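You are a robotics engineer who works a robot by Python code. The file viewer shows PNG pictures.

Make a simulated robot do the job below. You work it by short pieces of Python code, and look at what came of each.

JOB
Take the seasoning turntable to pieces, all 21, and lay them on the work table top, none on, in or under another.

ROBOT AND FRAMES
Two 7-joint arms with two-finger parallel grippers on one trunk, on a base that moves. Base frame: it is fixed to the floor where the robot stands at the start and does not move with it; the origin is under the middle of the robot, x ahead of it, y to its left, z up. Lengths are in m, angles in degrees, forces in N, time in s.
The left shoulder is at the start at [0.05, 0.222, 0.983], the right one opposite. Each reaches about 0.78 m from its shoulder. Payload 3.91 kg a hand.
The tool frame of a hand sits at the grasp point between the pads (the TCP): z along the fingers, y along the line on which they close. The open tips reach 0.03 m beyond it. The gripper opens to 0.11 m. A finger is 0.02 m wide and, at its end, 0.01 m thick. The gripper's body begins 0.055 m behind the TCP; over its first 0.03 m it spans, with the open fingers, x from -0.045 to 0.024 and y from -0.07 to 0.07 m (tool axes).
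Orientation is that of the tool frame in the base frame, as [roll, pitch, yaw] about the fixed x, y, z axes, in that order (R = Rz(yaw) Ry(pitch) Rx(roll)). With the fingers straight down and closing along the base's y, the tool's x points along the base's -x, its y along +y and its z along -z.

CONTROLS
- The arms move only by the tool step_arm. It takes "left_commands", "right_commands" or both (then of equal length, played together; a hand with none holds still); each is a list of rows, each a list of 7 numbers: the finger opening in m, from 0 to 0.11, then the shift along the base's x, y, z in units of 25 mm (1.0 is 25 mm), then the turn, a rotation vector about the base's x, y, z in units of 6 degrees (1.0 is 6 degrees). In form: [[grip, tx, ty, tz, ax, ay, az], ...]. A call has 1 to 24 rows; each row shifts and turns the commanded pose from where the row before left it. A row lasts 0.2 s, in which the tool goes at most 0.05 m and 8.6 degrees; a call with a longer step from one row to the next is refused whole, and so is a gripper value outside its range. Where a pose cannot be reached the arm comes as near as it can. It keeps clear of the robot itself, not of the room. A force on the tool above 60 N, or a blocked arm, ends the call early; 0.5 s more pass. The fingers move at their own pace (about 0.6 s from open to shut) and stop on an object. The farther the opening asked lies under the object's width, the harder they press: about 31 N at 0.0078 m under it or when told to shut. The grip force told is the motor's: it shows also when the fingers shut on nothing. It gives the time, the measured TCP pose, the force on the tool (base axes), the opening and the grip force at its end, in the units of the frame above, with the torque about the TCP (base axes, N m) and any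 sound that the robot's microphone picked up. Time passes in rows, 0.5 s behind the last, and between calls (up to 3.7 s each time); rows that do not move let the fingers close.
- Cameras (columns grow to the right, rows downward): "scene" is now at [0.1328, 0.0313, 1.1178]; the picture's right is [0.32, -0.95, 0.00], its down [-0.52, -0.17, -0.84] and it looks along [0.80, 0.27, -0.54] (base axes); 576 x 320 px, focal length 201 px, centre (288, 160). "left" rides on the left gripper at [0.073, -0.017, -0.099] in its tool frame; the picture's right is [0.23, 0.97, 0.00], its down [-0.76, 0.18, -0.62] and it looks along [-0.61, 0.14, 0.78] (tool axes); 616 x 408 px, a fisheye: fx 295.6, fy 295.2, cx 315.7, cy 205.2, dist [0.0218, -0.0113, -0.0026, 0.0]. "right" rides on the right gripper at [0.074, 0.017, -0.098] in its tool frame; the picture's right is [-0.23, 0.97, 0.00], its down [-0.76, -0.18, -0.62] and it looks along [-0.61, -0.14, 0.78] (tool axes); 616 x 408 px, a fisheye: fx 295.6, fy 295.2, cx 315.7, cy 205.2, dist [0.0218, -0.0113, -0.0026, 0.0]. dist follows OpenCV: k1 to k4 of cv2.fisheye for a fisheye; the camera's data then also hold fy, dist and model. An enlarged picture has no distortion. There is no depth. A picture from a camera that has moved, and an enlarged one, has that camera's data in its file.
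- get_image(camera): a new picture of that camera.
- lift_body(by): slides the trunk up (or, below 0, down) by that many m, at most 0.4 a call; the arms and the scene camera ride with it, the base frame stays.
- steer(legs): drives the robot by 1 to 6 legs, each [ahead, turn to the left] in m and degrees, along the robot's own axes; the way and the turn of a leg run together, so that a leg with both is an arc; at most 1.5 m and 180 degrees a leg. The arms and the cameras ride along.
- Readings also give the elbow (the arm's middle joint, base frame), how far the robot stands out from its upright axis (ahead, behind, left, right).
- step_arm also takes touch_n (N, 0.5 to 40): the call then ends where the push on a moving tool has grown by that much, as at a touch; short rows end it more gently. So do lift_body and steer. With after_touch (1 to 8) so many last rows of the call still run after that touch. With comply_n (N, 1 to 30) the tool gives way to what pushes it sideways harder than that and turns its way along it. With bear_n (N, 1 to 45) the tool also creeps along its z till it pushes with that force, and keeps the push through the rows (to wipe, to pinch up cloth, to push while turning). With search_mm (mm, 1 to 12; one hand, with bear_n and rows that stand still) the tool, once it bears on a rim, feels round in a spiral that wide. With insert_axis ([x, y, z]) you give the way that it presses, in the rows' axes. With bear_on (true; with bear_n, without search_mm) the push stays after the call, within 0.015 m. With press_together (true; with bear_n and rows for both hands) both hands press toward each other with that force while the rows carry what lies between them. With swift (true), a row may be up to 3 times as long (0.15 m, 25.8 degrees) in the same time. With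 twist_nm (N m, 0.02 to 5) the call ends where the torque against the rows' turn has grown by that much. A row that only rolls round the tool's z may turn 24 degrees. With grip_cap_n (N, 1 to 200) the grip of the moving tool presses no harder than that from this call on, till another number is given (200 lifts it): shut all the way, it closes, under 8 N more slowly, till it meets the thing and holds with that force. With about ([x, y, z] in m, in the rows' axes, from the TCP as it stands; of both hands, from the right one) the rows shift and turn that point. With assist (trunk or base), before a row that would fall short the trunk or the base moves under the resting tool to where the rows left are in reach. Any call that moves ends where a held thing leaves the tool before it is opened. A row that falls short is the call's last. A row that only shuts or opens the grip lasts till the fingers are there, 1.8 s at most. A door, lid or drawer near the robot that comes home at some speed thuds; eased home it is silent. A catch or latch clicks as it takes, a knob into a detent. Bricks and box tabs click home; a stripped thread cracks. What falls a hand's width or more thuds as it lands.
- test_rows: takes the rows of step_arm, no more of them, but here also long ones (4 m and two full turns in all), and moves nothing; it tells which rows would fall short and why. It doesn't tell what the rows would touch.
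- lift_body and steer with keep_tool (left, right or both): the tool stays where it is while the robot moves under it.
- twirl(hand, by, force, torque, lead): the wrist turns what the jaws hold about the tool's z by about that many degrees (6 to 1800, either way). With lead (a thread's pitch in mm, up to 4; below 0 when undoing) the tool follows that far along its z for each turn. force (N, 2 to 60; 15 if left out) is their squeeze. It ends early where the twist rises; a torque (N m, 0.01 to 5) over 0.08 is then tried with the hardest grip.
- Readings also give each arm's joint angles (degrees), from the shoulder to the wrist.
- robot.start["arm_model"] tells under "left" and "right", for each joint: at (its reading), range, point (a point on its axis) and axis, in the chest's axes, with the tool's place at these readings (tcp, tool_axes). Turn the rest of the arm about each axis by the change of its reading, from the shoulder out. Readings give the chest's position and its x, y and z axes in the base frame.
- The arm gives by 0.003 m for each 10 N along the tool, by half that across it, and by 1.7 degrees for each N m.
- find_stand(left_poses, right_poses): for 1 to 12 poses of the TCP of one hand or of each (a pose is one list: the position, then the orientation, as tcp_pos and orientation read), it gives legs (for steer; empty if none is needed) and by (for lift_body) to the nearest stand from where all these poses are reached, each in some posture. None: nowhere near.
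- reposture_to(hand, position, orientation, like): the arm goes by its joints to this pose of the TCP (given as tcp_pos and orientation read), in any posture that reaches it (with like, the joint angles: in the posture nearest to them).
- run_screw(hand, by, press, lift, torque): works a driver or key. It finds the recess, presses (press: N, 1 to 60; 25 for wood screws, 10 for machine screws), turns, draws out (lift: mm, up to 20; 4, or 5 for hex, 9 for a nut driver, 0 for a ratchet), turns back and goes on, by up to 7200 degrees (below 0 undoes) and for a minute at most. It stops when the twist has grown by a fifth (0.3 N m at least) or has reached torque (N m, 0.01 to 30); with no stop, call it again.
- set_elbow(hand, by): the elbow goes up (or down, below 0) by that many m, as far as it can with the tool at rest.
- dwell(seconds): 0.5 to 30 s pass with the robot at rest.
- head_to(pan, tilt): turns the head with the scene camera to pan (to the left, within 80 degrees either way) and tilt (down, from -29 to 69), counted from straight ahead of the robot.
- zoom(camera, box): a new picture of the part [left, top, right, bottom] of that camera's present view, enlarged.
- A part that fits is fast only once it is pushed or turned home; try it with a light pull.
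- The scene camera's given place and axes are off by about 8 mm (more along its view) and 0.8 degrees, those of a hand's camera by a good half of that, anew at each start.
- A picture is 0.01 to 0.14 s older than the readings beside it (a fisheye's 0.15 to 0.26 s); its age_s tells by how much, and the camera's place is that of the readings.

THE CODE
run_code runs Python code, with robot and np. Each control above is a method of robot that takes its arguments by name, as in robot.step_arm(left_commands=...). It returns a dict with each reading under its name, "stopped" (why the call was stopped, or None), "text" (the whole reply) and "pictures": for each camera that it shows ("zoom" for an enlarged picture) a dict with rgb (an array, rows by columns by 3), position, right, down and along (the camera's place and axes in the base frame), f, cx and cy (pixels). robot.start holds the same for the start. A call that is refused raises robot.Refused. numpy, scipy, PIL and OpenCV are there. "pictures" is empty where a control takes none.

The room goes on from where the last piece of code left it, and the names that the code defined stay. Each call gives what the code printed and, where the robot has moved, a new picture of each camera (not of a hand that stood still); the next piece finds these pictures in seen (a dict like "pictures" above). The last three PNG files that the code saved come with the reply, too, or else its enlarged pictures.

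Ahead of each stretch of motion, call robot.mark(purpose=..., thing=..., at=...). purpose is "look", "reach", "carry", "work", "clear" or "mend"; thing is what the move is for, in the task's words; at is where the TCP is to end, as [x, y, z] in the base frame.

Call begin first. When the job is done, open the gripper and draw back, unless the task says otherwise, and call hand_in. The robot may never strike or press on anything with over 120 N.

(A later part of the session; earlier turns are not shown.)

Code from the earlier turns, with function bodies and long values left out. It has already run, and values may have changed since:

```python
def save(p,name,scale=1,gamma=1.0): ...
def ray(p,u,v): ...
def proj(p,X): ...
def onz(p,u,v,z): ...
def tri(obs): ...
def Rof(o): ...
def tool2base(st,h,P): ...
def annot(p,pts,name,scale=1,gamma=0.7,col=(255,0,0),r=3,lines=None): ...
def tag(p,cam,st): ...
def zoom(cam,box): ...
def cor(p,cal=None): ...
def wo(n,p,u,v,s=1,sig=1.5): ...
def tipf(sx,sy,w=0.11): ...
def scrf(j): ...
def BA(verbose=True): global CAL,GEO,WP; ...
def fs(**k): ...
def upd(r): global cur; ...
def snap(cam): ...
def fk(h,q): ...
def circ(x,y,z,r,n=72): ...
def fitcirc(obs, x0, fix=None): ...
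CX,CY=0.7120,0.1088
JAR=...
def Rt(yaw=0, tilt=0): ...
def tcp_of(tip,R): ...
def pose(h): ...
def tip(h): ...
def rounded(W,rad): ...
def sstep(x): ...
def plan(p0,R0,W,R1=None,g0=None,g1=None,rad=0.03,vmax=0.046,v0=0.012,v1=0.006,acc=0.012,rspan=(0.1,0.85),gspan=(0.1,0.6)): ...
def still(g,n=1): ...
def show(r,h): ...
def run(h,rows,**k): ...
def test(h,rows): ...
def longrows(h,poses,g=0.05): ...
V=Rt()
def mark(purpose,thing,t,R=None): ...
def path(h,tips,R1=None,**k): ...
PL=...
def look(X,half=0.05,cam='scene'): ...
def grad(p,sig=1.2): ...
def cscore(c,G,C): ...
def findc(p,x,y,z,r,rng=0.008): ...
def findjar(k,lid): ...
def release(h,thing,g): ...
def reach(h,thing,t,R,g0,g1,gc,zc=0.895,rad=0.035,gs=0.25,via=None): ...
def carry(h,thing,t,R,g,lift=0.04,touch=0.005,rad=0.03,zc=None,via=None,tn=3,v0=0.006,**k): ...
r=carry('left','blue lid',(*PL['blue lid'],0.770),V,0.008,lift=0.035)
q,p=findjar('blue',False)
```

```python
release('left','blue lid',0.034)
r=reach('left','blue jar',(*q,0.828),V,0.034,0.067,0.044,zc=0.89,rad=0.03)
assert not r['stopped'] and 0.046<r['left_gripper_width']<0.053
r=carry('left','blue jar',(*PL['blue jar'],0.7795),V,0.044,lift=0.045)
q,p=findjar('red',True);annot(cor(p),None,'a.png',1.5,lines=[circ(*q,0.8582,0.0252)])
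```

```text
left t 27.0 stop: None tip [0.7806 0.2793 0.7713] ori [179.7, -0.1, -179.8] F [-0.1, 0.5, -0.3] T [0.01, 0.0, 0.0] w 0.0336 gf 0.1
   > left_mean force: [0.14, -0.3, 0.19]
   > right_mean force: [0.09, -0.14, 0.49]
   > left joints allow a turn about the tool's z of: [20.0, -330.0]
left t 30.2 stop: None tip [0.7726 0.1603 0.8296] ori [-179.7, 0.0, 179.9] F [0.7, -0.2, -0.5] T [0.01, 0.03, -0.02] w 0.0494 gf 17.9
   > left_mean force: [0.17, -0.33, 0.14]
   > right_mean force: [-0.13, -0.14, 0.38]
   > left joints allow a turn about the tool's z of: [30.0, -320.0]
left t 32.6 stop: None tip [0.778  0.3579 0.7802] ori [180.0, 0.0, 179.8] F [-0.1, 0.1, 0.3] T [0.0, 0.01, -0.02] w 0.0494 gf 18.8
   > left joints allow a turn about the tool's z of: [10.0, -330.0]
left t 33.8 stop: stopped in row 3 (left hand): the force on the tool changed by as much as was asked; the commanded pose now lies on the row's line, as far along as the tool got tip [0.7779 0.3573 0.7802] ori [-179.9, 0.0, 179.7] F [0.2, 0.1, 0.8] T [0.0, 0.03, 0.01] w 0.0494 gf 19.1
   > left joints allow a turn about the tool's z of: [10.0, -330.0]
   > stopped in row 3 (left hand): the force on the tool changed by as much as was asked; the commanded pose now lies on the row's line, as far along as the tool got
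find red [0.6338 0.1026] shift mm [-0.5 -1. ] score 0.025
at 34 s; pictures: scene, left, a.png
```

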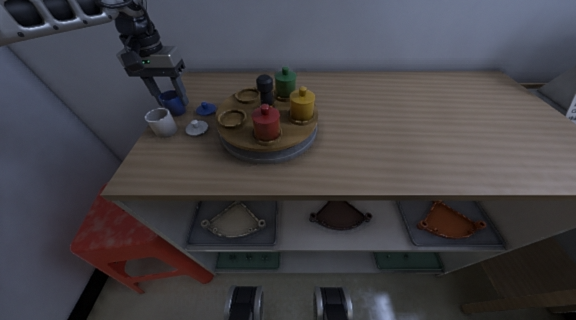

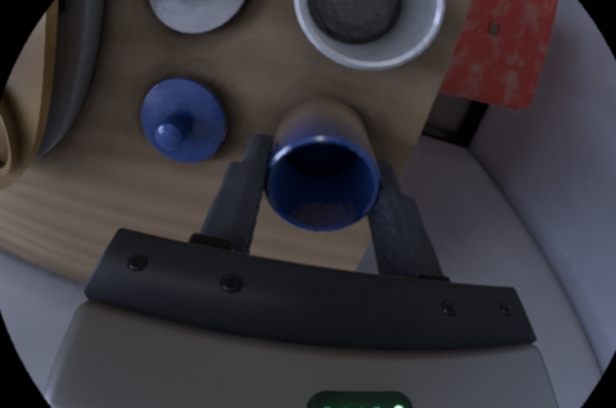

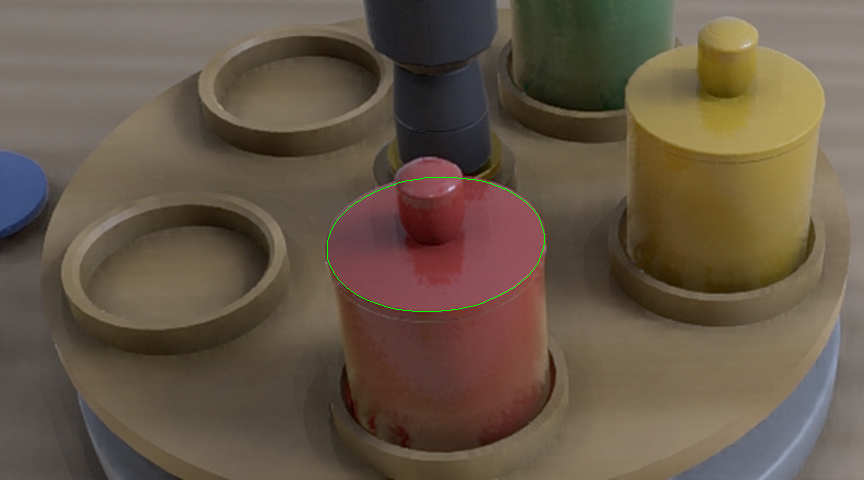

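```python
t0=tip('left');t=(0.745,0.31,0.91);mark('clear','blue jar',t)
r=run('left',still(0.067,1)+path('left',[(t0[0],t0[1],0.87),t],V,g1=0.067,rad=0.04))
q,p=findjar('red',True)
t=(*q,0.8615);mark('reach','red lid',t)
rows=path('right',[(q[0],q[1],0.93),t],V,g1=0.034,rad=0.05)
print(len(rows),test('right',rows));r=run('right',rows)
F_r=zoom('right',[230,90,400,260]); annot(cor(F_r),None,'a.png',1.3,lines=[circ(*q,0.8582,0.0252),circ(*q,0.874,0.007)])
```

```text
left t 35.8 stop: None tip [0.7456 0.3085 0.911 ] ori [179.8, 0.2, -179.7] F [0.7, -0.8, -0.3] T [0.03, 0.03, -0.01] w 0.0672 gf 0.2
   > left joints allow a turn about the tool's z of: [20.0, -330.0]
find red [0.6341 0.1023] shift mm [-0.2 -1.3] score 0.0246
9 every row is in reach
right t 38.1 stop: None tip [0.6338 0.1025 0.8608] ori [179.9, 0.1, 179.9] F [0.5, -0.5, 5.2] T [0.06, -0.02, -0.04] w 0.034 gf 0.2
   > right joints allow a turn about the tool's z of: [310.0, -70.0]
at 38 s; pictures: scene, right, left, a.png
```

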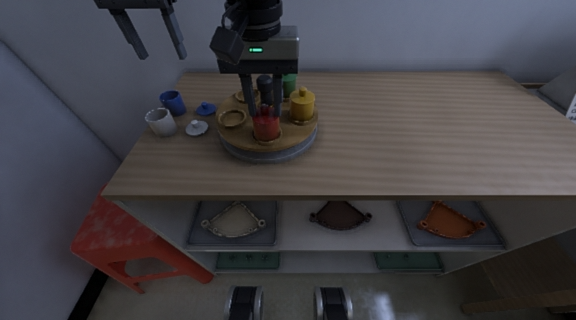

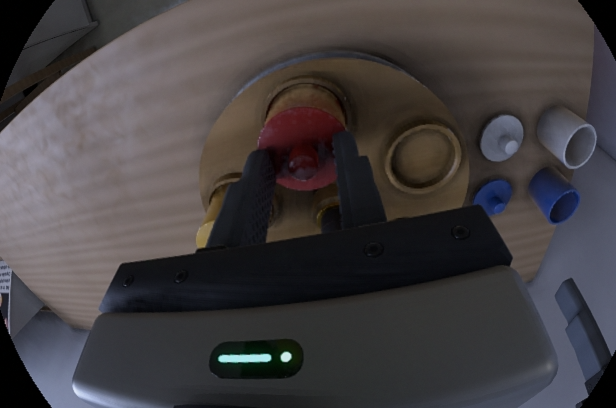

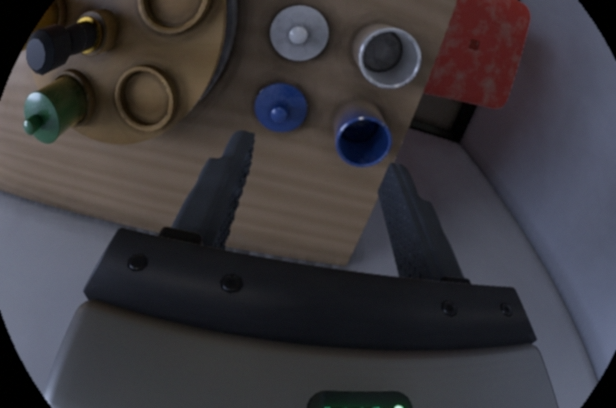

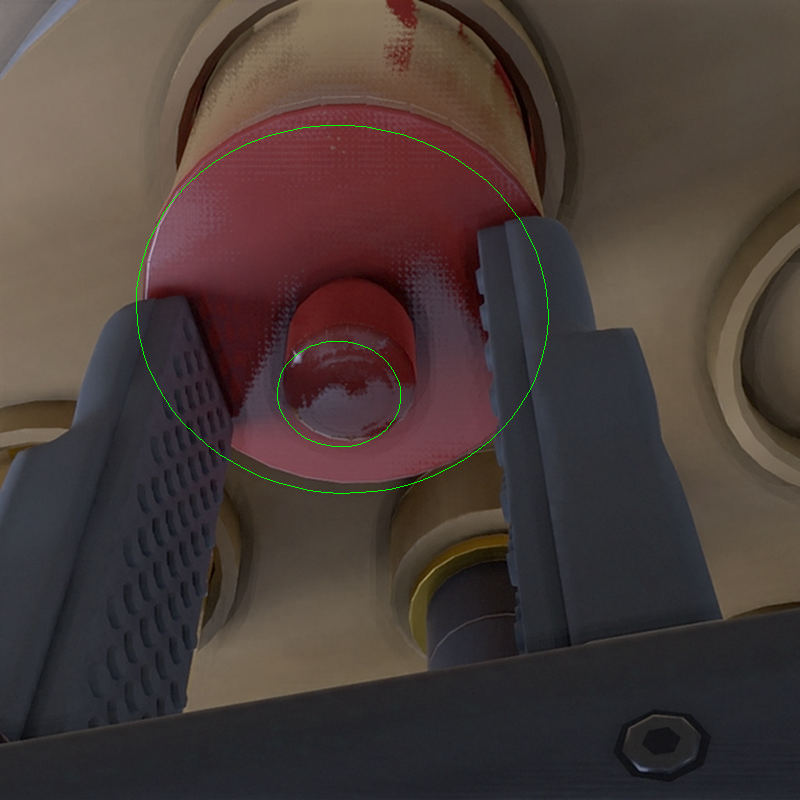

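```python
r=run('right',[[0.034,0,0,0.003/0.025,0,0,0]]+still(0.008,2))
assert not r['stopped'] and 0.011<r['right_gripper_width']<0.017
r=carry('right','red lid',(*PL['red lid'],0.772),V,0.008,lift=0.045,touch=0.006)
q,p=findjar('red',False);annot(cor(p),None,'a.png',1.5,lines=[circ(*q,0.8555,0.0252)])
```

```text
right t 38.9 stop: None tip [0.6345 0.1022 0.8623] ori [179.8, 0.1, 179.9] F [-0.4, 1.5, 0.2] T [0.02, 0.0, -0.01] w 0.0136 gf 19.5
   > left_mean force: [-0.24, -0.19, 0.24]
   > right_mean force: [0.03, 0.11, 0.55]
   > right joints allow a turn about the tool's z of: [310.0, -70.0]
right t 41.5 stop: None tip [ 0.619  -0.0739  0.7794] ori [-179.9, -0.2, -180.0] F [-0.5, 0.4, -0.4] T [-0.01, 0.01, 0.0] w 0.0136 gf 19.5
   > right joints allow a turn about the tool's z of: [290.0, -60.0]
right t 43.2 stop: stopped in row 6 (right hand): the force on the tool changed by as much as was asked; the commanded pose now lies on the row's line, as far along as the tool got tip [ 0.6188 -0.0731  0.772 ] ori [-179.9, -0.2, -180.0] F [-0.3, 0.6, -0.1] T [0.03, -0.05, 0.01] w 0.0136 gf 19.5
   > right joints allow a turn about the tool's z of: [290.0, -60.0]
   > stopped in row 6 (right hand): the force on the tool changed by as much as was asked; the commanded pose now lies on the row's line, as far along as the tool got
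find red [0.6338 0.1031] shift mm [-0.5 -0.5] score 0.0283
at 43 s; pictures: scene, right, a.png
```

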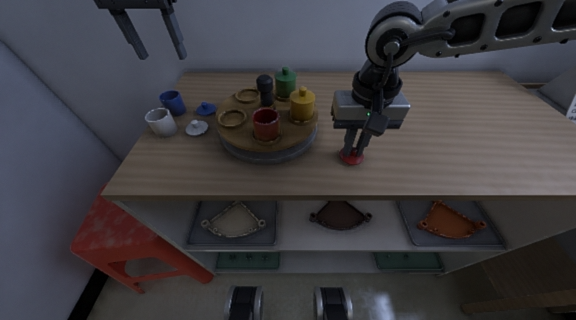

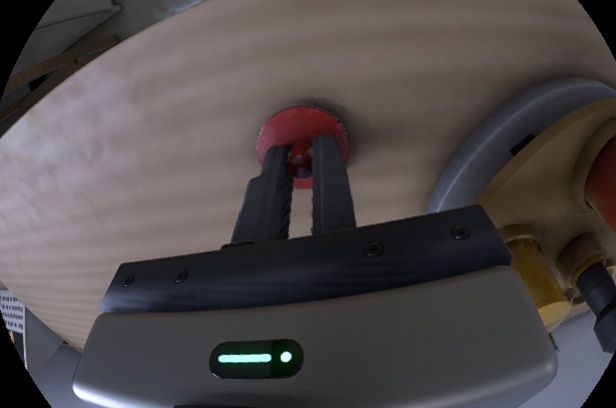

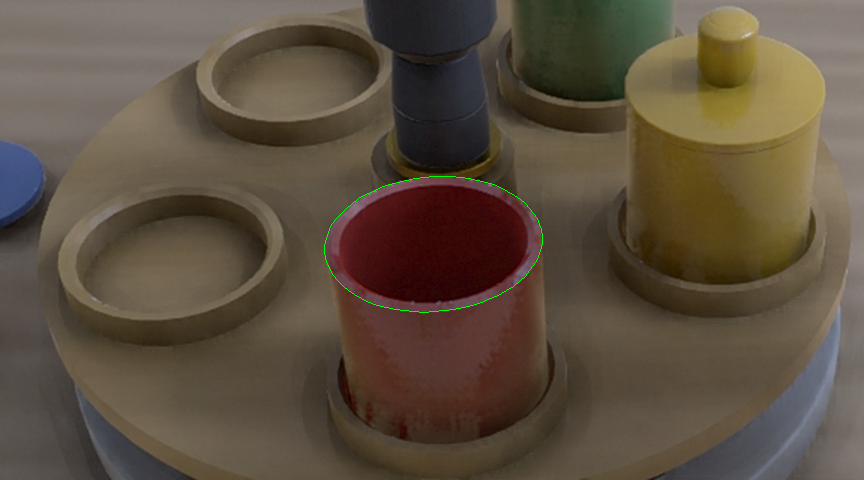

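```python
release('right','red lid',0.034)
r=reach('right','red jar',(*q,0.829),V,0.034,0.067,0.044,zc=0.892,rad=0.03)
assert not r['stopped'] and 0.046<r['right_gripper_width']<0.053
r=carry('right','red jar',(*PL['red jar'],0.781),V,0.044,lift=0.045)
q,p=findjar('yellow',True);annot(cor(p),None,'a.png',1.5,lines=[circ(*q,0.8582,0.0252)])
```

```text
right t 43.7 stop: None tip [ 0.6188 -0.0731  0.772 ] ori [-179.9, -0.2, -180.0] F [0.6, -0.7, 0.2] T [-0.03, 0.02, -0.01] w 0.0336 gf 0.1
   > left_mean force: [-0.31, 0.09, 0.06]
   > right_mean force: [0.12, 0.12, 0.07]
   > right joints allow a turn about the tool's z of: [290.0, -60.0]
right t 47.1 stop: None tip [0.6324 0.1055 0.8297] ori [-179.9, -0.1, -180.0] F [1.3, 0.4, 0.1] T [0.02, -0.02, 0.02] w 0.0492 gf 18.5
   > left_mean force: [0.12, -0.11, 0.08]
   > right_mean force: [-0.02, -0.38, 0.12]
   > right joints allow a turn about the tool's z of: [310.0, -70.0]
right t 49.7 stop: None tip [ 0.6204 -0.1496  0.7846] ori [-179.9, -0.1, -180.0] F [-0.3, 0.3, -0.5] T [0.01, -0.01, 0.01] w 0.0492 gf 18.6
   > right joints allow a turn about the tool's z of: [300.0, -50.0]
right t 51.0 stop: stopped in row 4 (right hand): the force on the tool changed by as much as was asked; the commanded pose now lies on the row's line, as far along as the tool got tip [ 0.6206 -0.1489  0.7817] ori [-179.9, -0.1, -180.0] F [0.6, 0.3, -0.3] T [0.0, -0.02, 0.01] w 0.0492 gf 18.6
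   > right joints allow a turn about the tool's z of: [300.0, -50.0]
   > stopped in row 4 (right hand): the force on the tool changed by as much as was asked; the commanded pose now lies on the row's line, as far along as the tool got
find yellow [0.6925 0.0336] shift mm [-0.8  0.3] score 0.0273
at 51 s; pictures: scene, right, a.png
```

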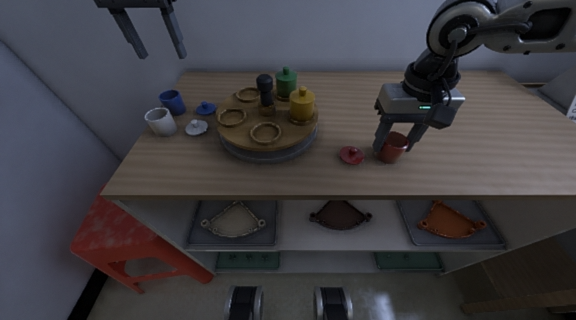

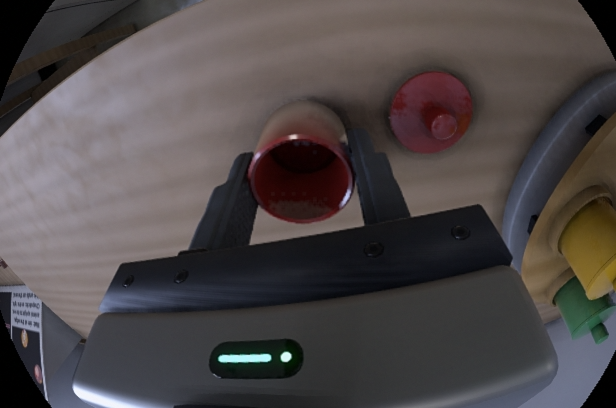

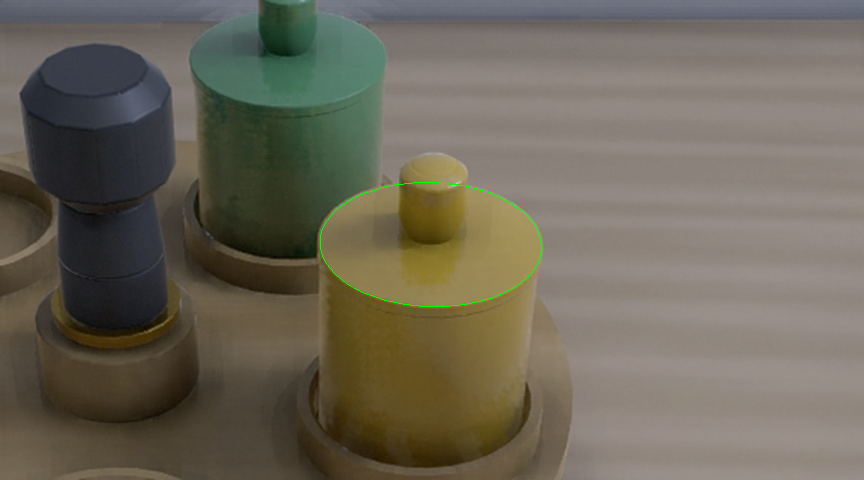

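```python
release('right','red jar',0.067)
r=reach('right','yellow lid',(*q,0.864),V,0.067,0.034,0.008,zc=0.91,rad=0.04,gs=0.3)
assert not r['stopped'] and 0.011<r['right_gripper_width']<0.017
r=carry('right','yellow lid',(*PL['yellow lid'],0.773),V,0.008,lift=0.035,rad=0.025)
q,p=findjar('yellow',False);annot(cor(p),None,'a.png',1.5,lines=[circ(*q,0.8555,0.0252)])
```

```text
right t 51.5 stop: None tip [ 0.6206 -0.1489  0.7816] ori [-179.9, -0.1, -180.0] F [0.3, 0.2, 0.8] T [-0.02, -0.04, 0.02] w 0.0674 gf 0.0
   > left_mean force: [-0.1, -0.22, 0.21]
   > right_mean force: [0.0, 0.11, 0.06]
   > right joints allow a turn about the tool's z of: [300.0, -50.0]
right t 54.7 stop: None tip [0.6919 0.033  0.8628] ori [-180.0, 0.1, 179.9] F [-0.2, -0.2, -0.6] T [-0.01, -0.01, 0.03] w 0.0138 gf 19.3
   > left_mean force: [0.1, 0.15, 0.01]
   > right_mean force: [0.12, 0.11, 0.01]
   > right joints allow a turn about the tool's z of: [310.0, -50.0]
right t 57.0 stop: None tip [ 0.7015 -0.0712  0.7769] ori [-180.0, 0.1, 179.9] F [0.3, -0.3, -1.8] T [-0.01, 0.03, 0.0] w 0.0138 gf 19.0
   > right joints allow a turn about the tool's z of: [310.0, -50.0]
right t 58.7 stop: stopped in row 6 (right hand): the force on the tool changed by as much as was asked; the commanded pose now lies on the row's line, as far along as the tool got tip [ 0.7009 -0.0729  0.7716] ori [-179.9, 0.1, 179.9] F [-0.7, -1.2, 0.3] T [-0.01, -0.02, 0.03] w 0.0138 gf 18.6
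   > right joints allow a turn about the tool's z of: [310.0, -50.0]
   > stopped in row 6 (right hand): the force on the tool changed by as much as was asked; the commanded pose now lies on the row's line, as far along as the tool got
find yellow [0.6918 0.0341] shift mm [-1.5  0.8] score 0.0282
at 59 s; pictures: scene, right, a.png
```

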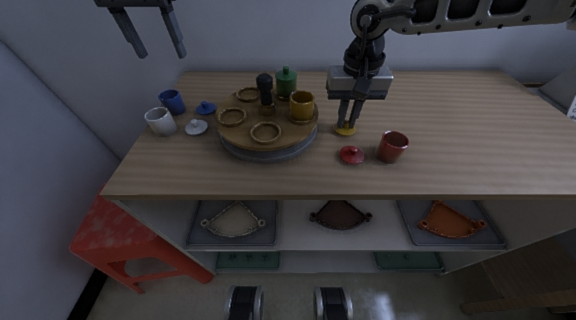

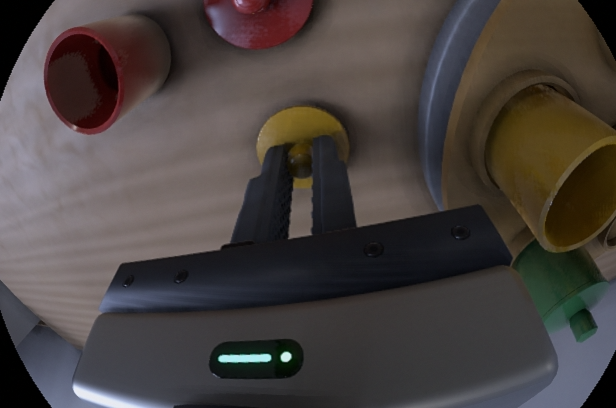

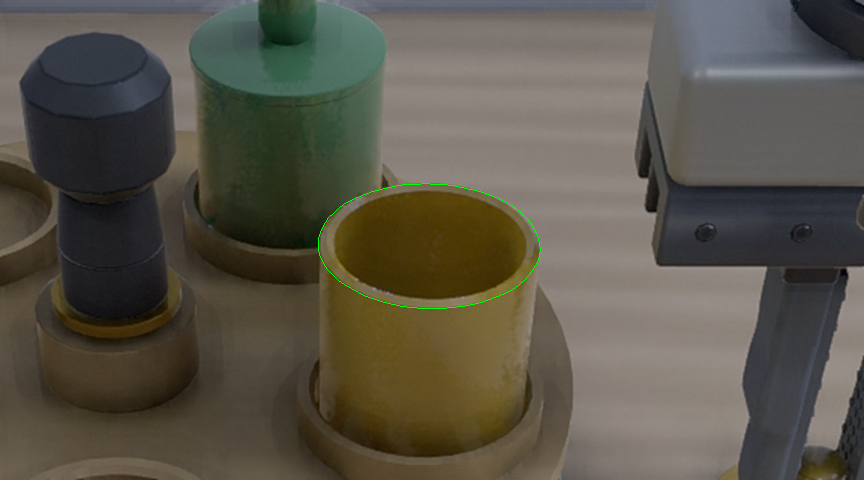

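```python
release('right','yellow lid',0.034)
r=reach('right','yellow jar',(*q,0.829),Rt(15),0.034,0.067,0.044,zc=0.897,rad=0.03)
assert not r['stopped'] and 0.046<r['right_gripper_width']<0.053
r=carry('right','yellow jar',(*PL['yellow jar'],0.781),Rt(10),0.044,lift=0.045)
q,p=findjar('green',True);annot(cor(p),None,'a.png',1.5,lines=[circ(*q,0.8582,0.0252)])
print(test('right',longrows('right',[((*q,.91),Rt(10)),((*q,.864),Rt(10)),((*q,.829),Rt(10)),((.78,-.072,.9),Rt(10)),((.78,-.147,.78),Rt(10))])))
```

```text
right t 59.2 stop: None tip [ 0.7009 -0.073   0.7716] ori [-179.9, 0.1, 179.9] F [-0.5, 0.0, 0.0] T [0.0, -0.03, 0.04] w 0.0339 gf 0.1
   > left_mean force: [-0.19, 0.07, -0.26]
   > right_mean force: [0.37, 0.27, -0.45]
   > right joints allow a turn about the tool's z of: [310.0, -50.0]
right t 62.1 stop: None tip [0.6926 0.036  0.8295] ori [179.9, 0.2, -164.6] F [-0.6, 0.0, 0.0] T [0.01, 0.01, 0.02] w 0.0484 gf 15.4
   > left_mean force: [-0.14, -0.02, -0.02]
   > right_mean force: [0.09, -0.16, -0.35]
   > right joints allow a turn about the tool's z of: [320.0, -40.0]
right t 64.5 stop: None tip [ 0.7003 -0.1476  0.7848] ori [179.8, -0.3, -170.1] F [0.4, -0.1, -1.0] T [0.02, 0.02, 0.02] w 0.0484 gf 15.0
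   > right joints allow a turn about the tool's z of: [320.0, -30.0]
right t 65.8 stop: stopped in row 4 (right hand): the force on the tool changed by as much as was asked; the commanded pose now lies on the row's line, as far along as the tool got tip [ 0.7008 -0.1475  0.782 ] ori [179.8, -0.3, -170.1] F [-0.4, 0.4, 1.2] T [0.01, -0.03, 0.0] w 0.0484 gf 16.2
   > right joints allow a turn about the tool's z of: [320.0, -30.0]
   > stopped in row 4 (right hand): the force on the tool changed by as much as was asked; the commanded pose now lies on the row's line, as far along as the tool got
find green [0.7776 0.0675] shift mm [-0.5  0. ] score 0.0236
every row is in reach
at 66 s; pictures: scene, right, a.png
```

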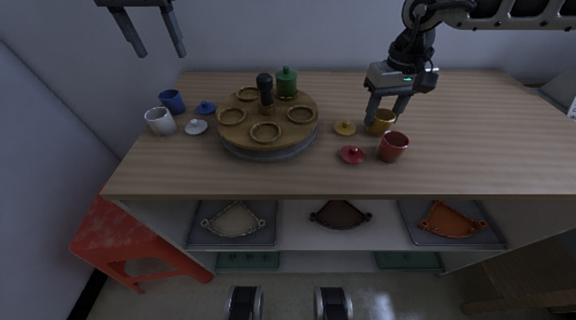

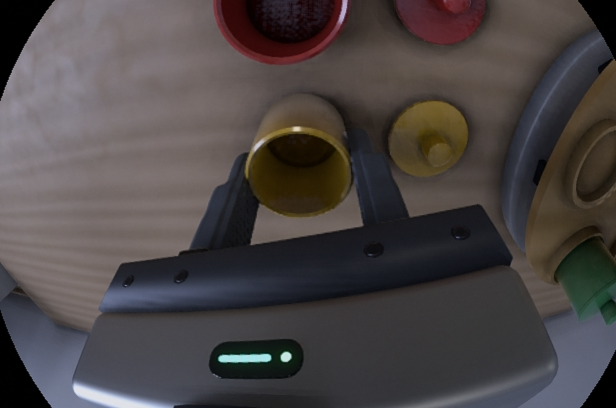

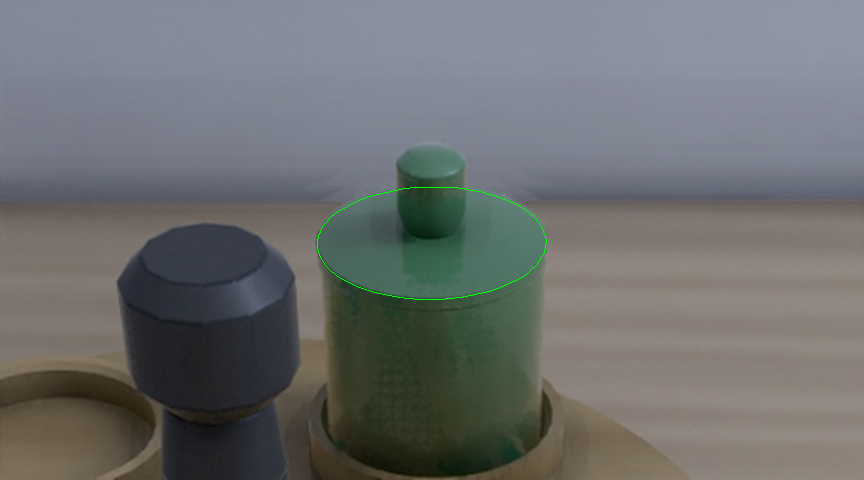

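```python
release('right','yellow jar',0.067)
r=reach('right','green lid',(*q,0.864),Rt(10),0.067,0.034,0.008,zc=0.908,rad=0.04,gs=0.3)
assert not r['stopped'] and 0.011<r['right_gripper_width']<0.017
r=carry('right','green lid',(*PL['green lid'],0.773),Rt(10),0.008,lift=0.035,rad=0.025)
q,p=findjar('green',False);annot(cor(p),None,'a.png',1.5,lines=[circ(*q,0.8555,0.0252)])
```

```text
right t 66.4 stop: None tip [ 0.7007 -0.1474  0.7819] ori [179.8, -0.3, -170.1] F [-0.1, 1.0, -0.6] T [0.01, -0.02, 0.0] w 0.0678 gf 0.1
   > left_mean force: [-0.07, 0.04, 0.0]
   > right_mean force: [-0.03, 0.09, 0.12]
   > right joints allow a turn about the tool's z of: [320.0, -30.0]
right t 69.8 stop: None tip [0.7743 0.0666 0.8638] ori [-179.8, 0.1, -170.0] F [-0.4, -0.3, -0.4] T [0.0, 0.01, -0.01] w 0.014 gf 18.8
   > left_mean force: [-0.15, -0.29, -0.13]
   > right_mean force: [0.21, 0.05, 0.15]
   > right joints allow a turn about the tool's z of: [330.0, -20.0]
right t 72.0 stop: None tip [ 0.7824 -0.0701  0.779 ] ori [179.9, 0.1, -169.9] F [0.1, -0.1, -0.6] T [0.03, 0.03, -0.01] w 0.014 gf 19.3
   > right joints allow a turn about the tool's z of: [330.0, -20.0]
right t 73.5 stop: stopped in row 5 (right hand): the force on the tool changed by as much as was asked; the commanded pose now lies on the row's line, as far along as the tool got tip [ 0.7827 -0.0704  0.7733] ori [179.9, 0.1, -169.9] F [0.5, -0.5, 1.0] T [0.02, -0.02, 0.0] w 0.014 gf 19.4
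   > right joints allow a turn about the tool's z of: [330.0, -20.0]
   > stopped in row 5 (right hand): the force on the tool changed by as much as was asked; the commanded pose now lies on the row's line, as far along as the tool got
find green [0.7771 0.0675] shift mm [-1.  0.] score 0.028
at 73 s; pictures: scene, right, a.png
```

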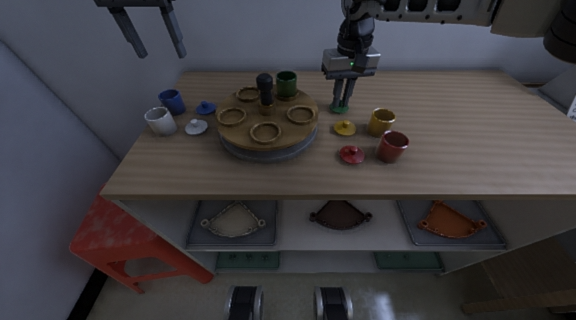

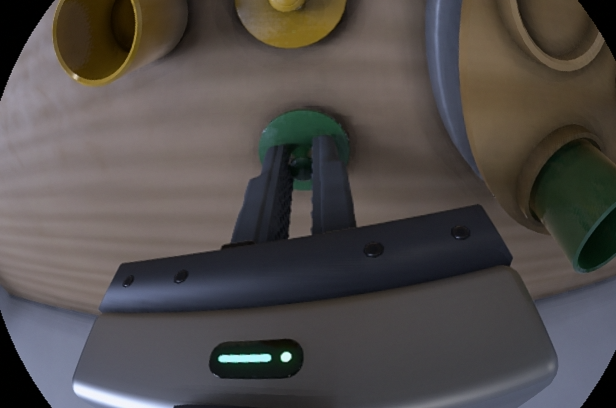

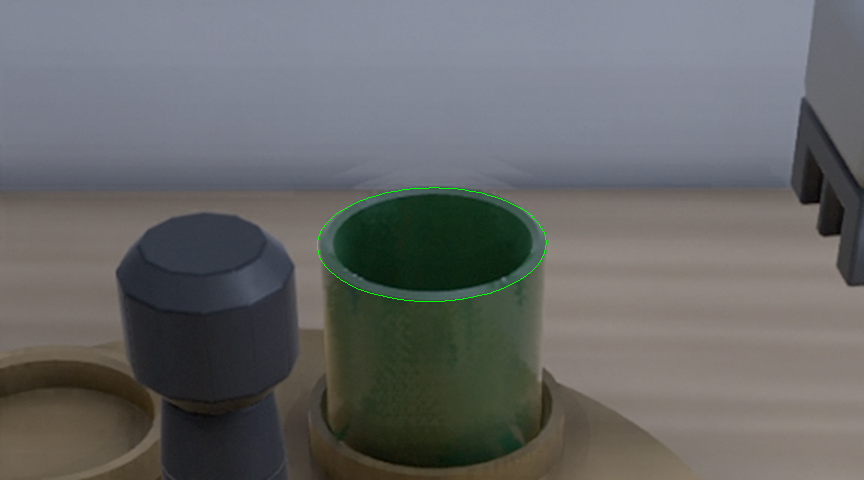

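```python
release('right','green lid',0.034)
r=reach('right','green jar',(*q,0.829),Rt(10),0.034,0.067,0.044,zc=0.892,rad=0.03)
assert not r['stopped'] and 0.046<r['right_gripper_width']<0.053
r=carry('right','green jar',(*PL['green jar'],0.7815),Rt(10),0.044,lift=0.045)
K_s=look((CX,CY,0.85),0.045);save(K_s,'a.png',2,0.55)
K_l=look((CX,CY,0.85),0.055,'left');save(K_l,'b.png',1.5,0.55)
```

```text
right t 74.0 stop: None tip [ 0.7827 -0.0705  0.7732] ori [180.0, 0.1, -169.9] F [0.4, 0.0, -0.7] T [0.04, -0.02, -0.01] w 0.034 gf 0.1
   > left_mean force: [-0.29, 0.24, 0.12]
   > right_mean force: [-0.21, -0.02, 0.17]
   > right joints allow a turn about the tool's z of: [330.0, -20.0]
right t 77.0 stop: None tip [0.7762 0.0668 0.8288] ori [180.0, 0.2, -170.0] F [0.1, 0.1, 0.0] T [-0.02, 0.01, -0.03] w 0.0492 gf 18.7
   > left_mean force: [0.03, -0.14, 0.06]
   > right_mean force: [-0.06, -0.07, 0.05]
   > right joints allow a turn about the tool's z of: [320.0, -20.0]
right t 79.7 stop: None tip [ 0.7793 -0.1474  0.7873] ori [179.7, -0.3, -170.0] F [0.1, -0.2, -0.6] T [0.0, 0.01, 0.0] w 0.0492 gf 18.6
   > right joints allow a turn about the tool's z of: [340.0, -10.0]
right t 81.2 stop: stopped in row 5 (right hand): the force on the tool changed by as much as was asked; the commanded pose now lies on the row's line, as far along as the tool got tip [ 0.7799 -0.147   0.7808] ori [179.7, -0.3, -170.0] F [-0.5, 0.4, 1.3] T [-0.01, -0.03, -0.02] w 0.0492 gf 18.2
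   > right joints allow a turn about the tool's z of: [330.0, -10.0]
   > stopped in row 5 (right hand): the force on the tool changed by as much as was asked; the commanded pose now lies on the row's line, as far along as the tool got
at 81 s; pictures: scene, right, a.png, b.png
```

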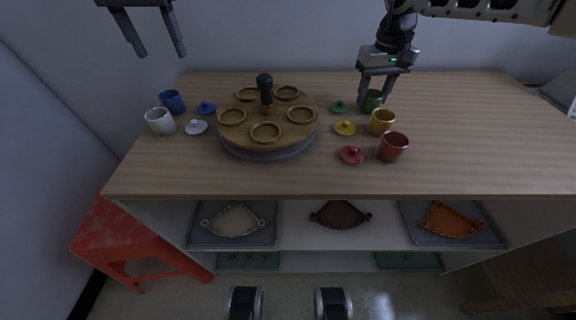

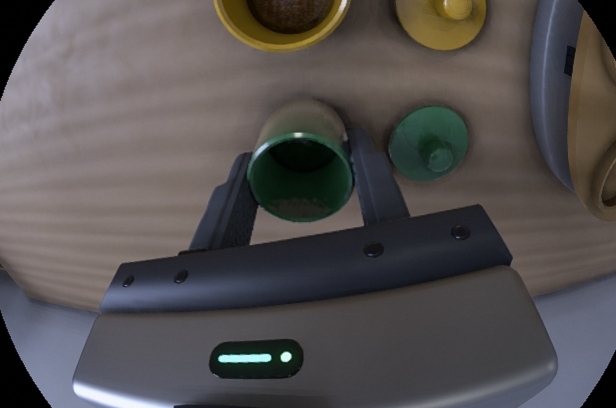

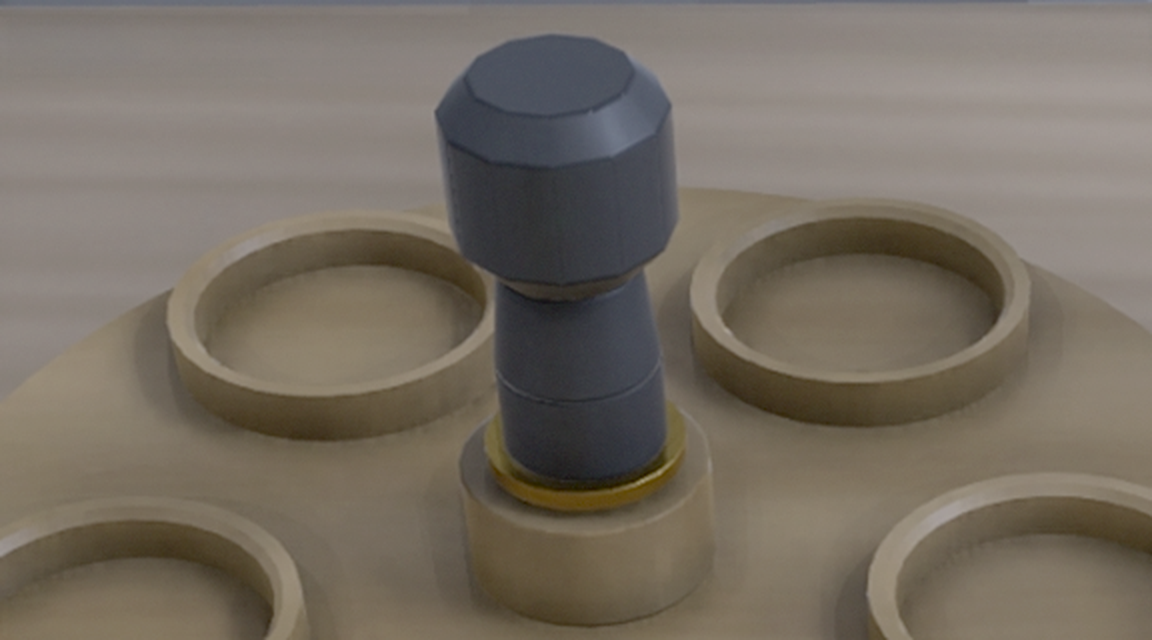

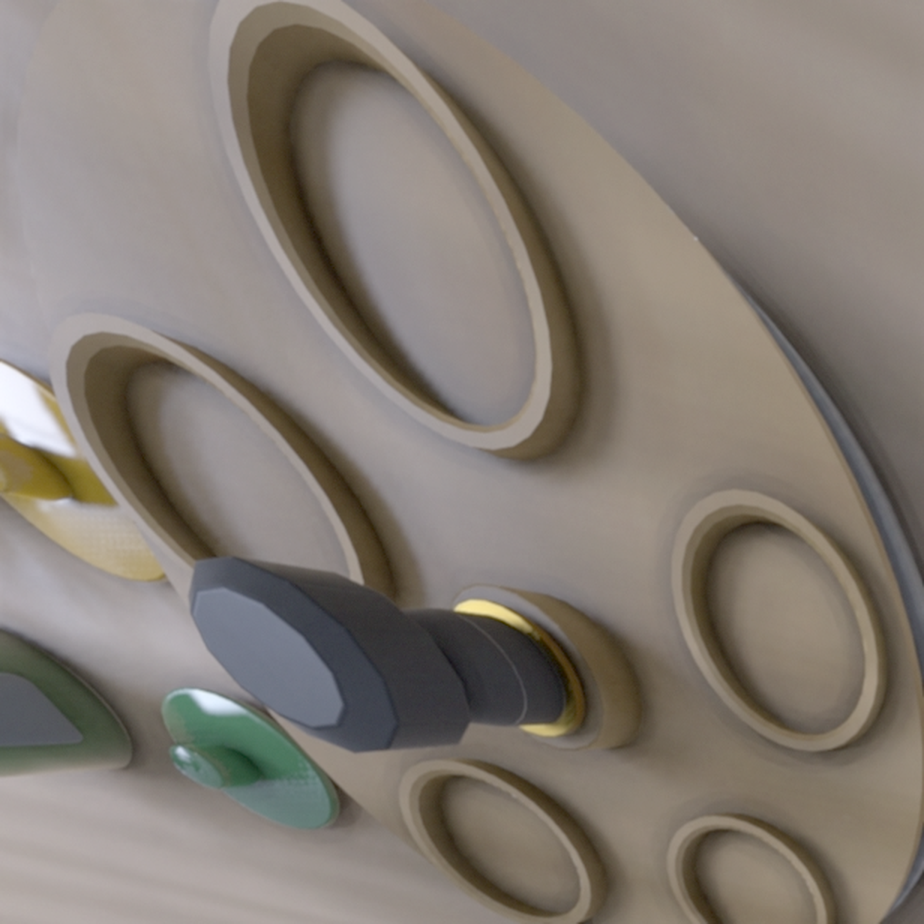

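```python
vs=[(436,110),(446,141),(486,162),(552,166),(616,158),(659,133),(672,102)]
y_,e=fitcirc([(K_s,2,vs),(K_l,1.5,[(196,562),(240,572),(305,600),(362,655),(397,713),(388,747),(352,751)])],[CX,CY,.883,.017]);print(y_,e)
for u,v in vs:
    X=onz(cor(K_s),u/2,v/2,y_[2]);print(X,np.degrees(np.arctan2(X[1]-y_[1],X[0]-y_[0]))%30)
print('washer top',fitcirc([(K_s,2,[(485,437),(495,465),(540,487),(585,491),(640,481),(675,458),(686,432)]),(K_l,1.5,[(455,607),(480,600),(520,620),(556,662),(574,710),(560,735),(530,731)])],[CX,CY,.83,.015]))
print('hub top',fitcirc([(K_s,2,[(460,468),(480,505),(530,527),(585,531),(650,520),(698,490),(710,455)]),(K_l,1.5,[(453,600),(475,585),(540,613),(583,672),(597,722),(575,749)])],[CX,CY,.826,.0185]))
print('ring top',fitcirc([(K_s,2,[(691,300),(1030,295),(865,382),(865,200),(760,363),(980,357)]),(K_l,1.5,[(400,800),(445,759),(520,790),(585,880),(455,880)])],[.778,.0675,.816,.03]))
L=[circ(y_[0],y_[1],z,r) for z,r in[(0.883,.017),(.864,.017),(.8075,.0185),(.826,.0185),(.829,.015)]]
annot(cor(K_s),None,'a.png',2,0.55,lines=L)
```

```text
[0.7109 0.1084 0.8845 0.0165] 0.76
[0.7102 0.1257 0.8845] 2.3693347238096294
[0.7015 0.1233 0.8845] 2.2836526720887207
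[0.6958 0.1171 0.8845] 0.30054830308301916
[0.6947 0.1077 0.8845] 2.45063938564158
[0.6969 0.099  0.8845] 4.005875530990892
[0.7038 0.0934 0.8845] 4.57133692630326
[0.7125 0.0921 0.8845] 5.504757113077446
washer top (array([0.7105, 0.1086, 0.8312, 0.0157]), 0.4)
hub top (array([0.7104, 0.1087, 0.8266, 0.0194]), 0.78)
ring top (array([0.7744, 0.0666, 0.8178, 0.0293]), 0.46)
at 81 s; pictures: a.png
```

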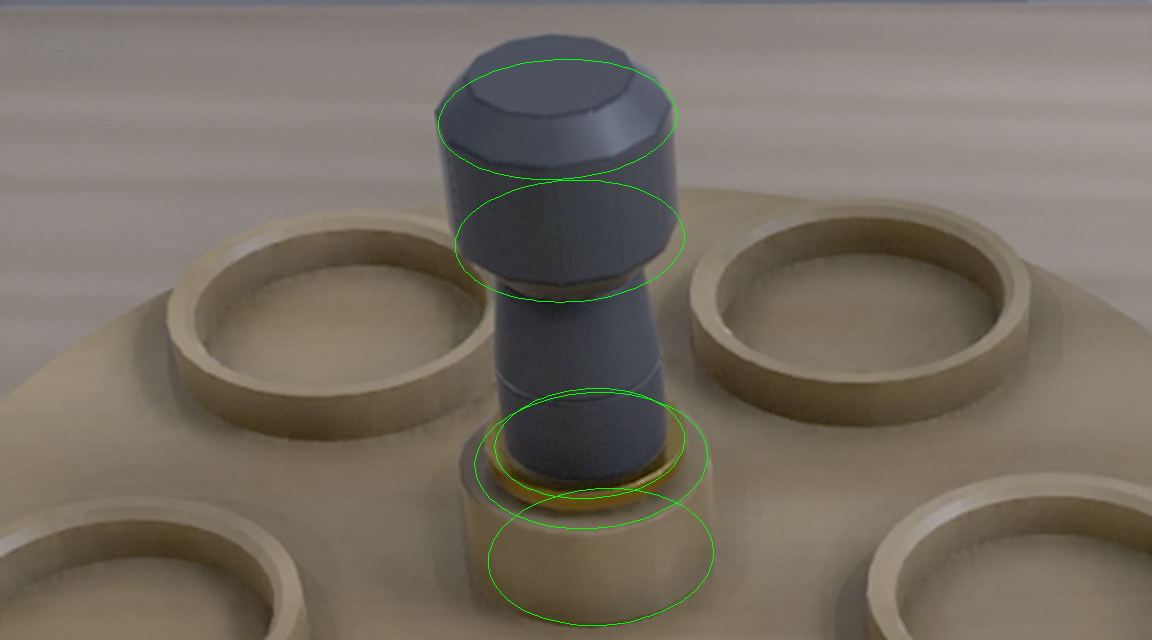

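```python
CX,CY=0.711,0.1086
t0=tip('right');t=(0.745,-0.11,0.90);mark('clear','green jar',t,Rt(10))
r=run('right',still(0.067,1)+path('right',[(t0[0],t0[1],0.865),t],Rt(10),g1=0.067,rad=0.04))
t=(CX,CY,0.863);mark('reach','centre cap',t,Rt(-12))
rows=path('left',[(0.728,0.21,0.925),(CX,CY,0.925),t],Rt(-12),g1=0.054,rad=0.035)
r=run('left',rows)
F_l=zoom('left',[230,90,400,260]); annot(cor(F_l),None,'a.png',1.3,lines=[circ(CX,CY,0.8845,0.0165),circ(CX,CY,0.8266,0.0194)])
F_r=look((CX,CY,0.84),0.07,'right');save(F_r,'b.png',1.3,0.6)
```

```text
right t 83.3 stop: None tip [ 0.7459 -0.1094  0.8997] ori [-179.7, 0.1, -169.9] F [-0.5, 0.1, 0.8] T [0.0, 0.02, 0.0] w 0.0672 gf 0.0
   > right joints allow a turn about the tool's z of: [330.0, -20.0]
left t 85.3 stop: None tip [0.7121 0.1089 0.8634] ori [180.0, 0.2, 168.0] F [0.0, 0.4, -0.9] T [0.01, 0.01, 0.0] w 0.0544 gf 0.0
   > left joints allow a turn about the tool's z of: [40.0, -320.0]
at 85 s; pictures: scene, right, left, a.png, b.png
```

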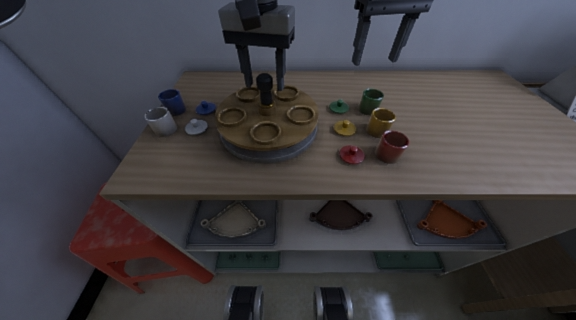

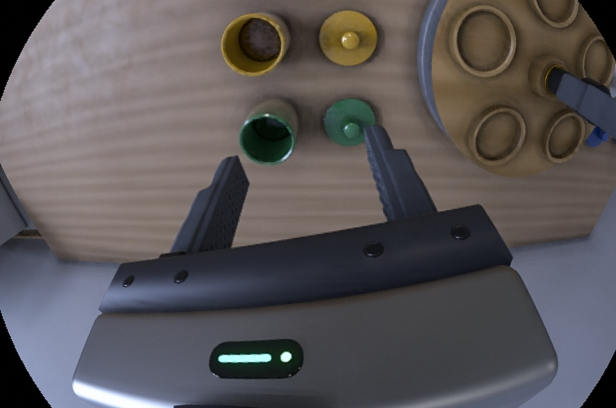

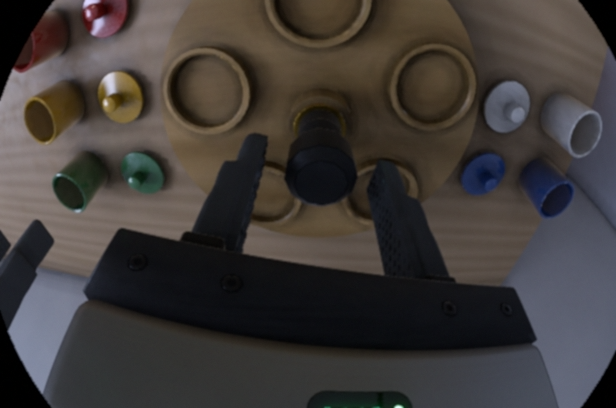

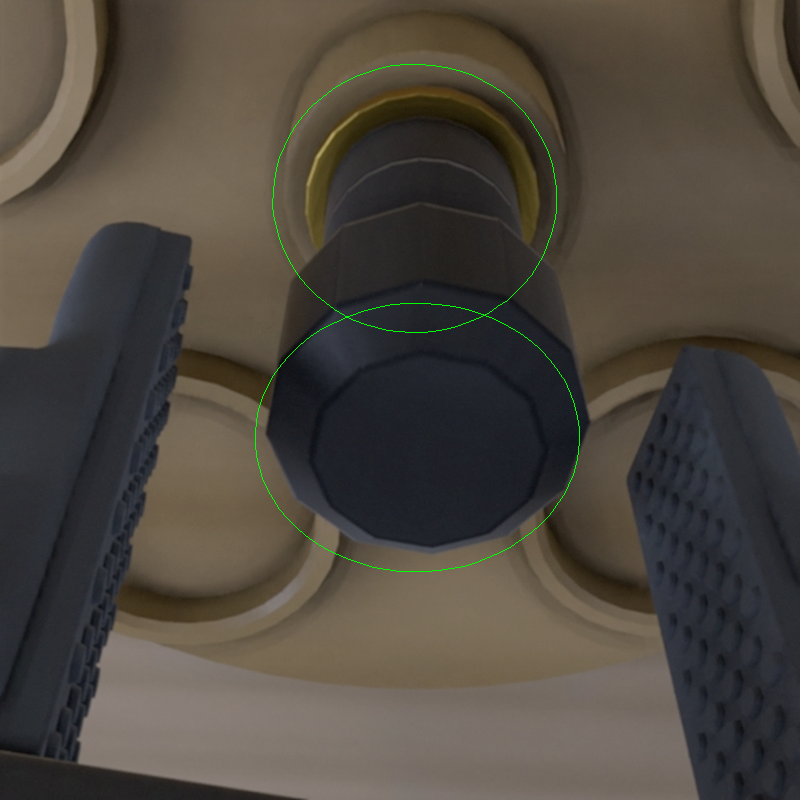

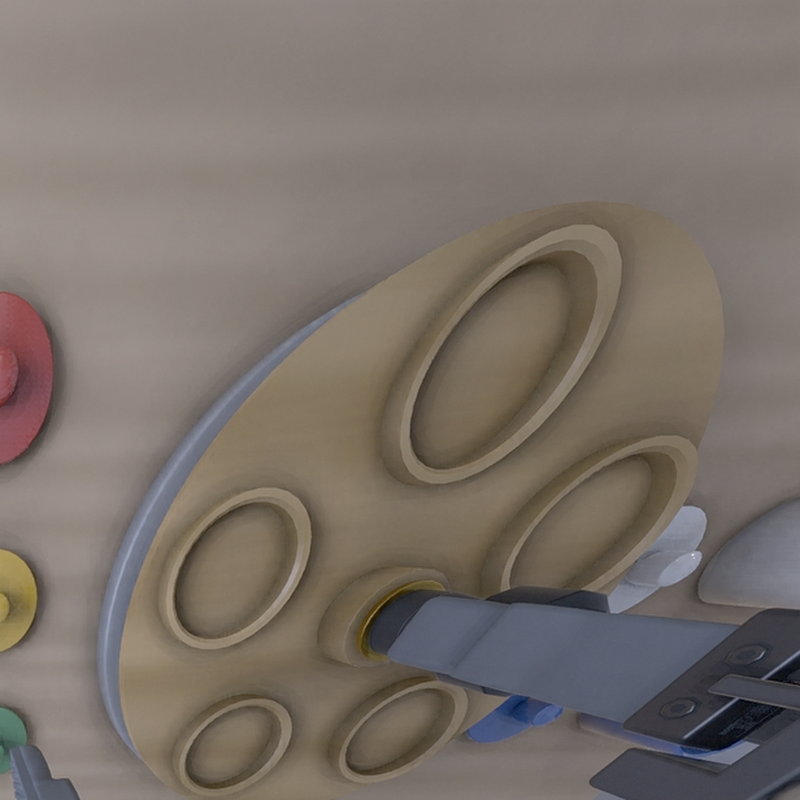

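```python
vs=[(421,282),(331,303),(277,361),(266,433),(293,500),(355,543),(433,553),(510,533),(568,486),(590,420),(571,349),(508,298)]
for rr in(0.016,0.0165,0.017): print(fitcirc([(F_l,1.3,vs)],[CX,CY,.884,rr],fix=[3]))
hv=[(285,170),(305,105),(350,65),(420,50),(490,68),(540,110),(565,170)]
for rr in(0.019,0.0194,0.02): print('hub',fitcirc([(F_l,1.3,hv)],[CX,CY,.8266,rr],fix=[3]))
print(tip('left'))
for u,v in vs:
    X=onz(cor(F_l),u/1.3,v/1.3,0.885);print(round(np.degrees(np.arctan2(X[1]-0.1095,X[0]-0.7095))%30,1),end=' ')
```

```text
(array([0.7065, 0.1093, 0.8876, 0.016 ]), 0.16)
(array([0.7087, 0.1094, 0.8843, 0.0165]), 0.17)
(array([0.7108, 0.1095, 0.881 , 0.017 ]), 0.17)
hub (array([0.7082, 0.1095, 0.8279, 0.019 ]), 0.3)
hub (array([0.7097, 0.1096, 0.8245, 0.0194]), 0.31)
hub (array([0.712 , 0.1097, 0.8193, 0.02  ]), 0.32)
[0.7121 0.1089 0.8634]
3.8 2.2 29.6 28.9 0.4 2.2 4.7 8.3 9.8 9.5 8.6 6.3
at 85 s; pictures: none, as the robot has not moved
```

```python
t=(0.7097,0.1094,0.8634);mark('reach','centre cap',t,Rt(-12))
r=run('left',[[0.045,-0.0022/.025,0.0005/.025,0,0,0,0]]+still(0.024,3))
mark('work','centre cap',(0.7097,0.1094,0.876),Rt(-12))
r=run('left',[[0.024,0,0,0.0015/.025,0,0,0]]*8,touch_n=5)
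save(look((CX,CY,0.82),0.075),'a.png',2,0.55)
```

```text
left t 86.3 stop: None tip [0.7113 0.1092 0.8635] ori [-179.9, 0.2, 167.9] F [4.8, -3.1, 0.0] T [0.06, 0.0, 0.01] w 0.0317 gf 30.6
   > left_mean force: [3.18, -1.97, -0.04]
   > right_mean force: [-0.02, -0.22, 0.22]
   > left joints allow a turn about the tool's z of: [40.0, -320.0]
left t 87.5 stop: stopped in row 3 (left hand): the force on the tool changed by as much as was asked; the commanded pose now lies on the row's line, as far along as the tool got tip [0.7113 0.1092 0.8635] ori [-179.9, 0.2, 167.9] F [2.8, 0.4, -0.1] T [-0.08, 0.0, -0.04] w 0.0317 gf 30.9
   > left joints allow a turn about the tool's z of: [40.0, -320.0]
   > stopped in row 3 (left hand): the force on the tool changed by as much as was asked; the commanded pose now lies on the row's line, as far along as the tool got
at 88 s; pictures: scene, left, a.png
```

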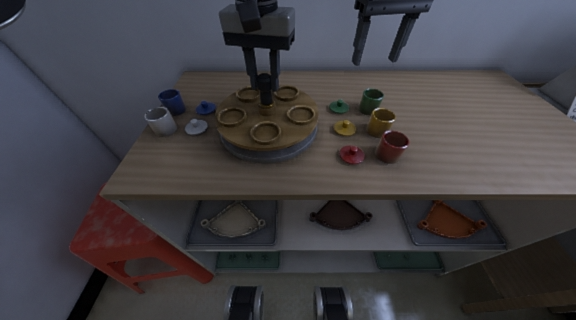

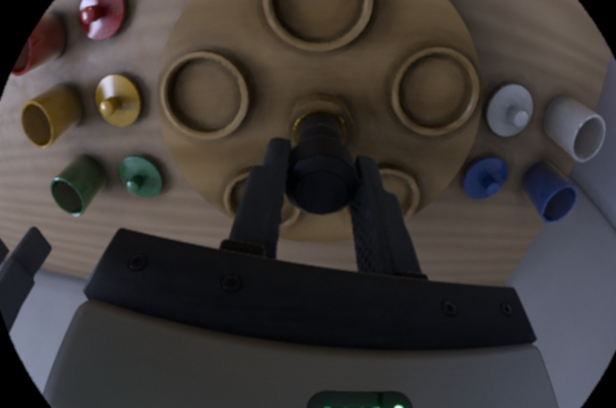

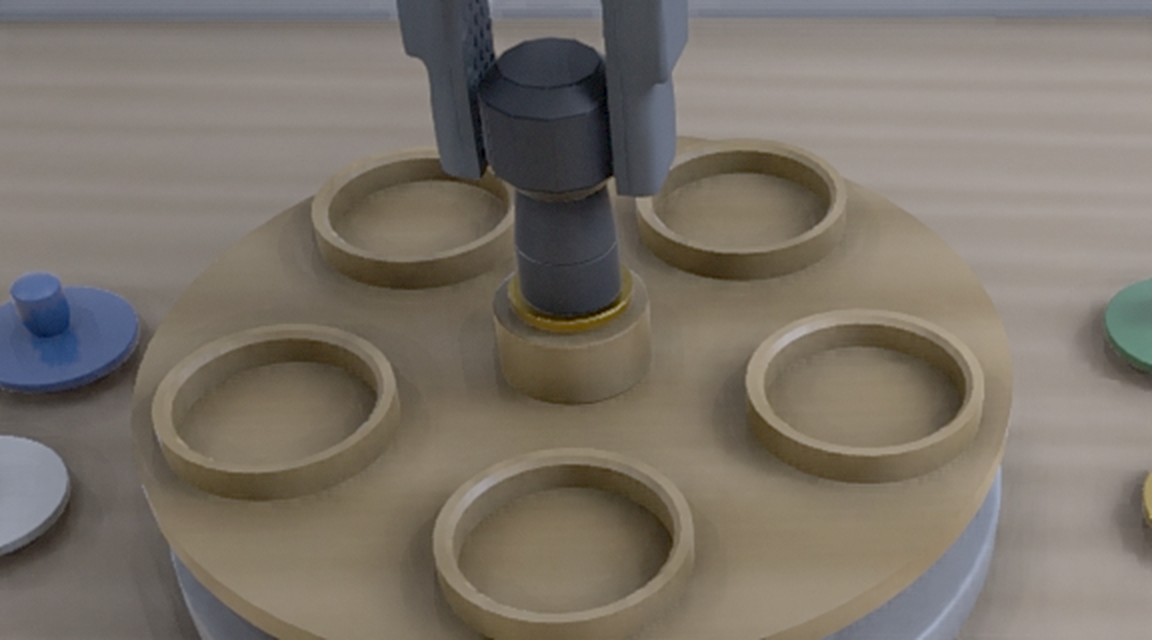

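```python
F_l=zoom('left',[260,100,380,230]); annot(cor(F_l),None,'a.png',1.5,0.5,lines=[circ(*tip('left')[:2],0.8845,0.0165),circ(*tip('left')[:2],0.8266,0.0194)])
def rings(p,ang0=None):
    out=[]
    for k,(x,y) in JAR.items():
        q,s=findc(p,x,y,0.8165,0.0297,0.006);out.append(q)
    return np.array(out)
G_s=look((CX,CY,0.80),0.075);R0_=rings(G_s);print(R0_,R0_.mean(0))
G_b=zoom('scene',[215,125,320,175]);save(G_b,'b.png',2,0.55)
```

```text
[[0.6338 0.1056]
 [0.6915 0.0338]
 [0.6844 0.1827]
 [0.7759 0.0663]
 [0.7722 0.1593]] [0.7116 0.1095]
at 88 s; pictures: a.png, b.png
```

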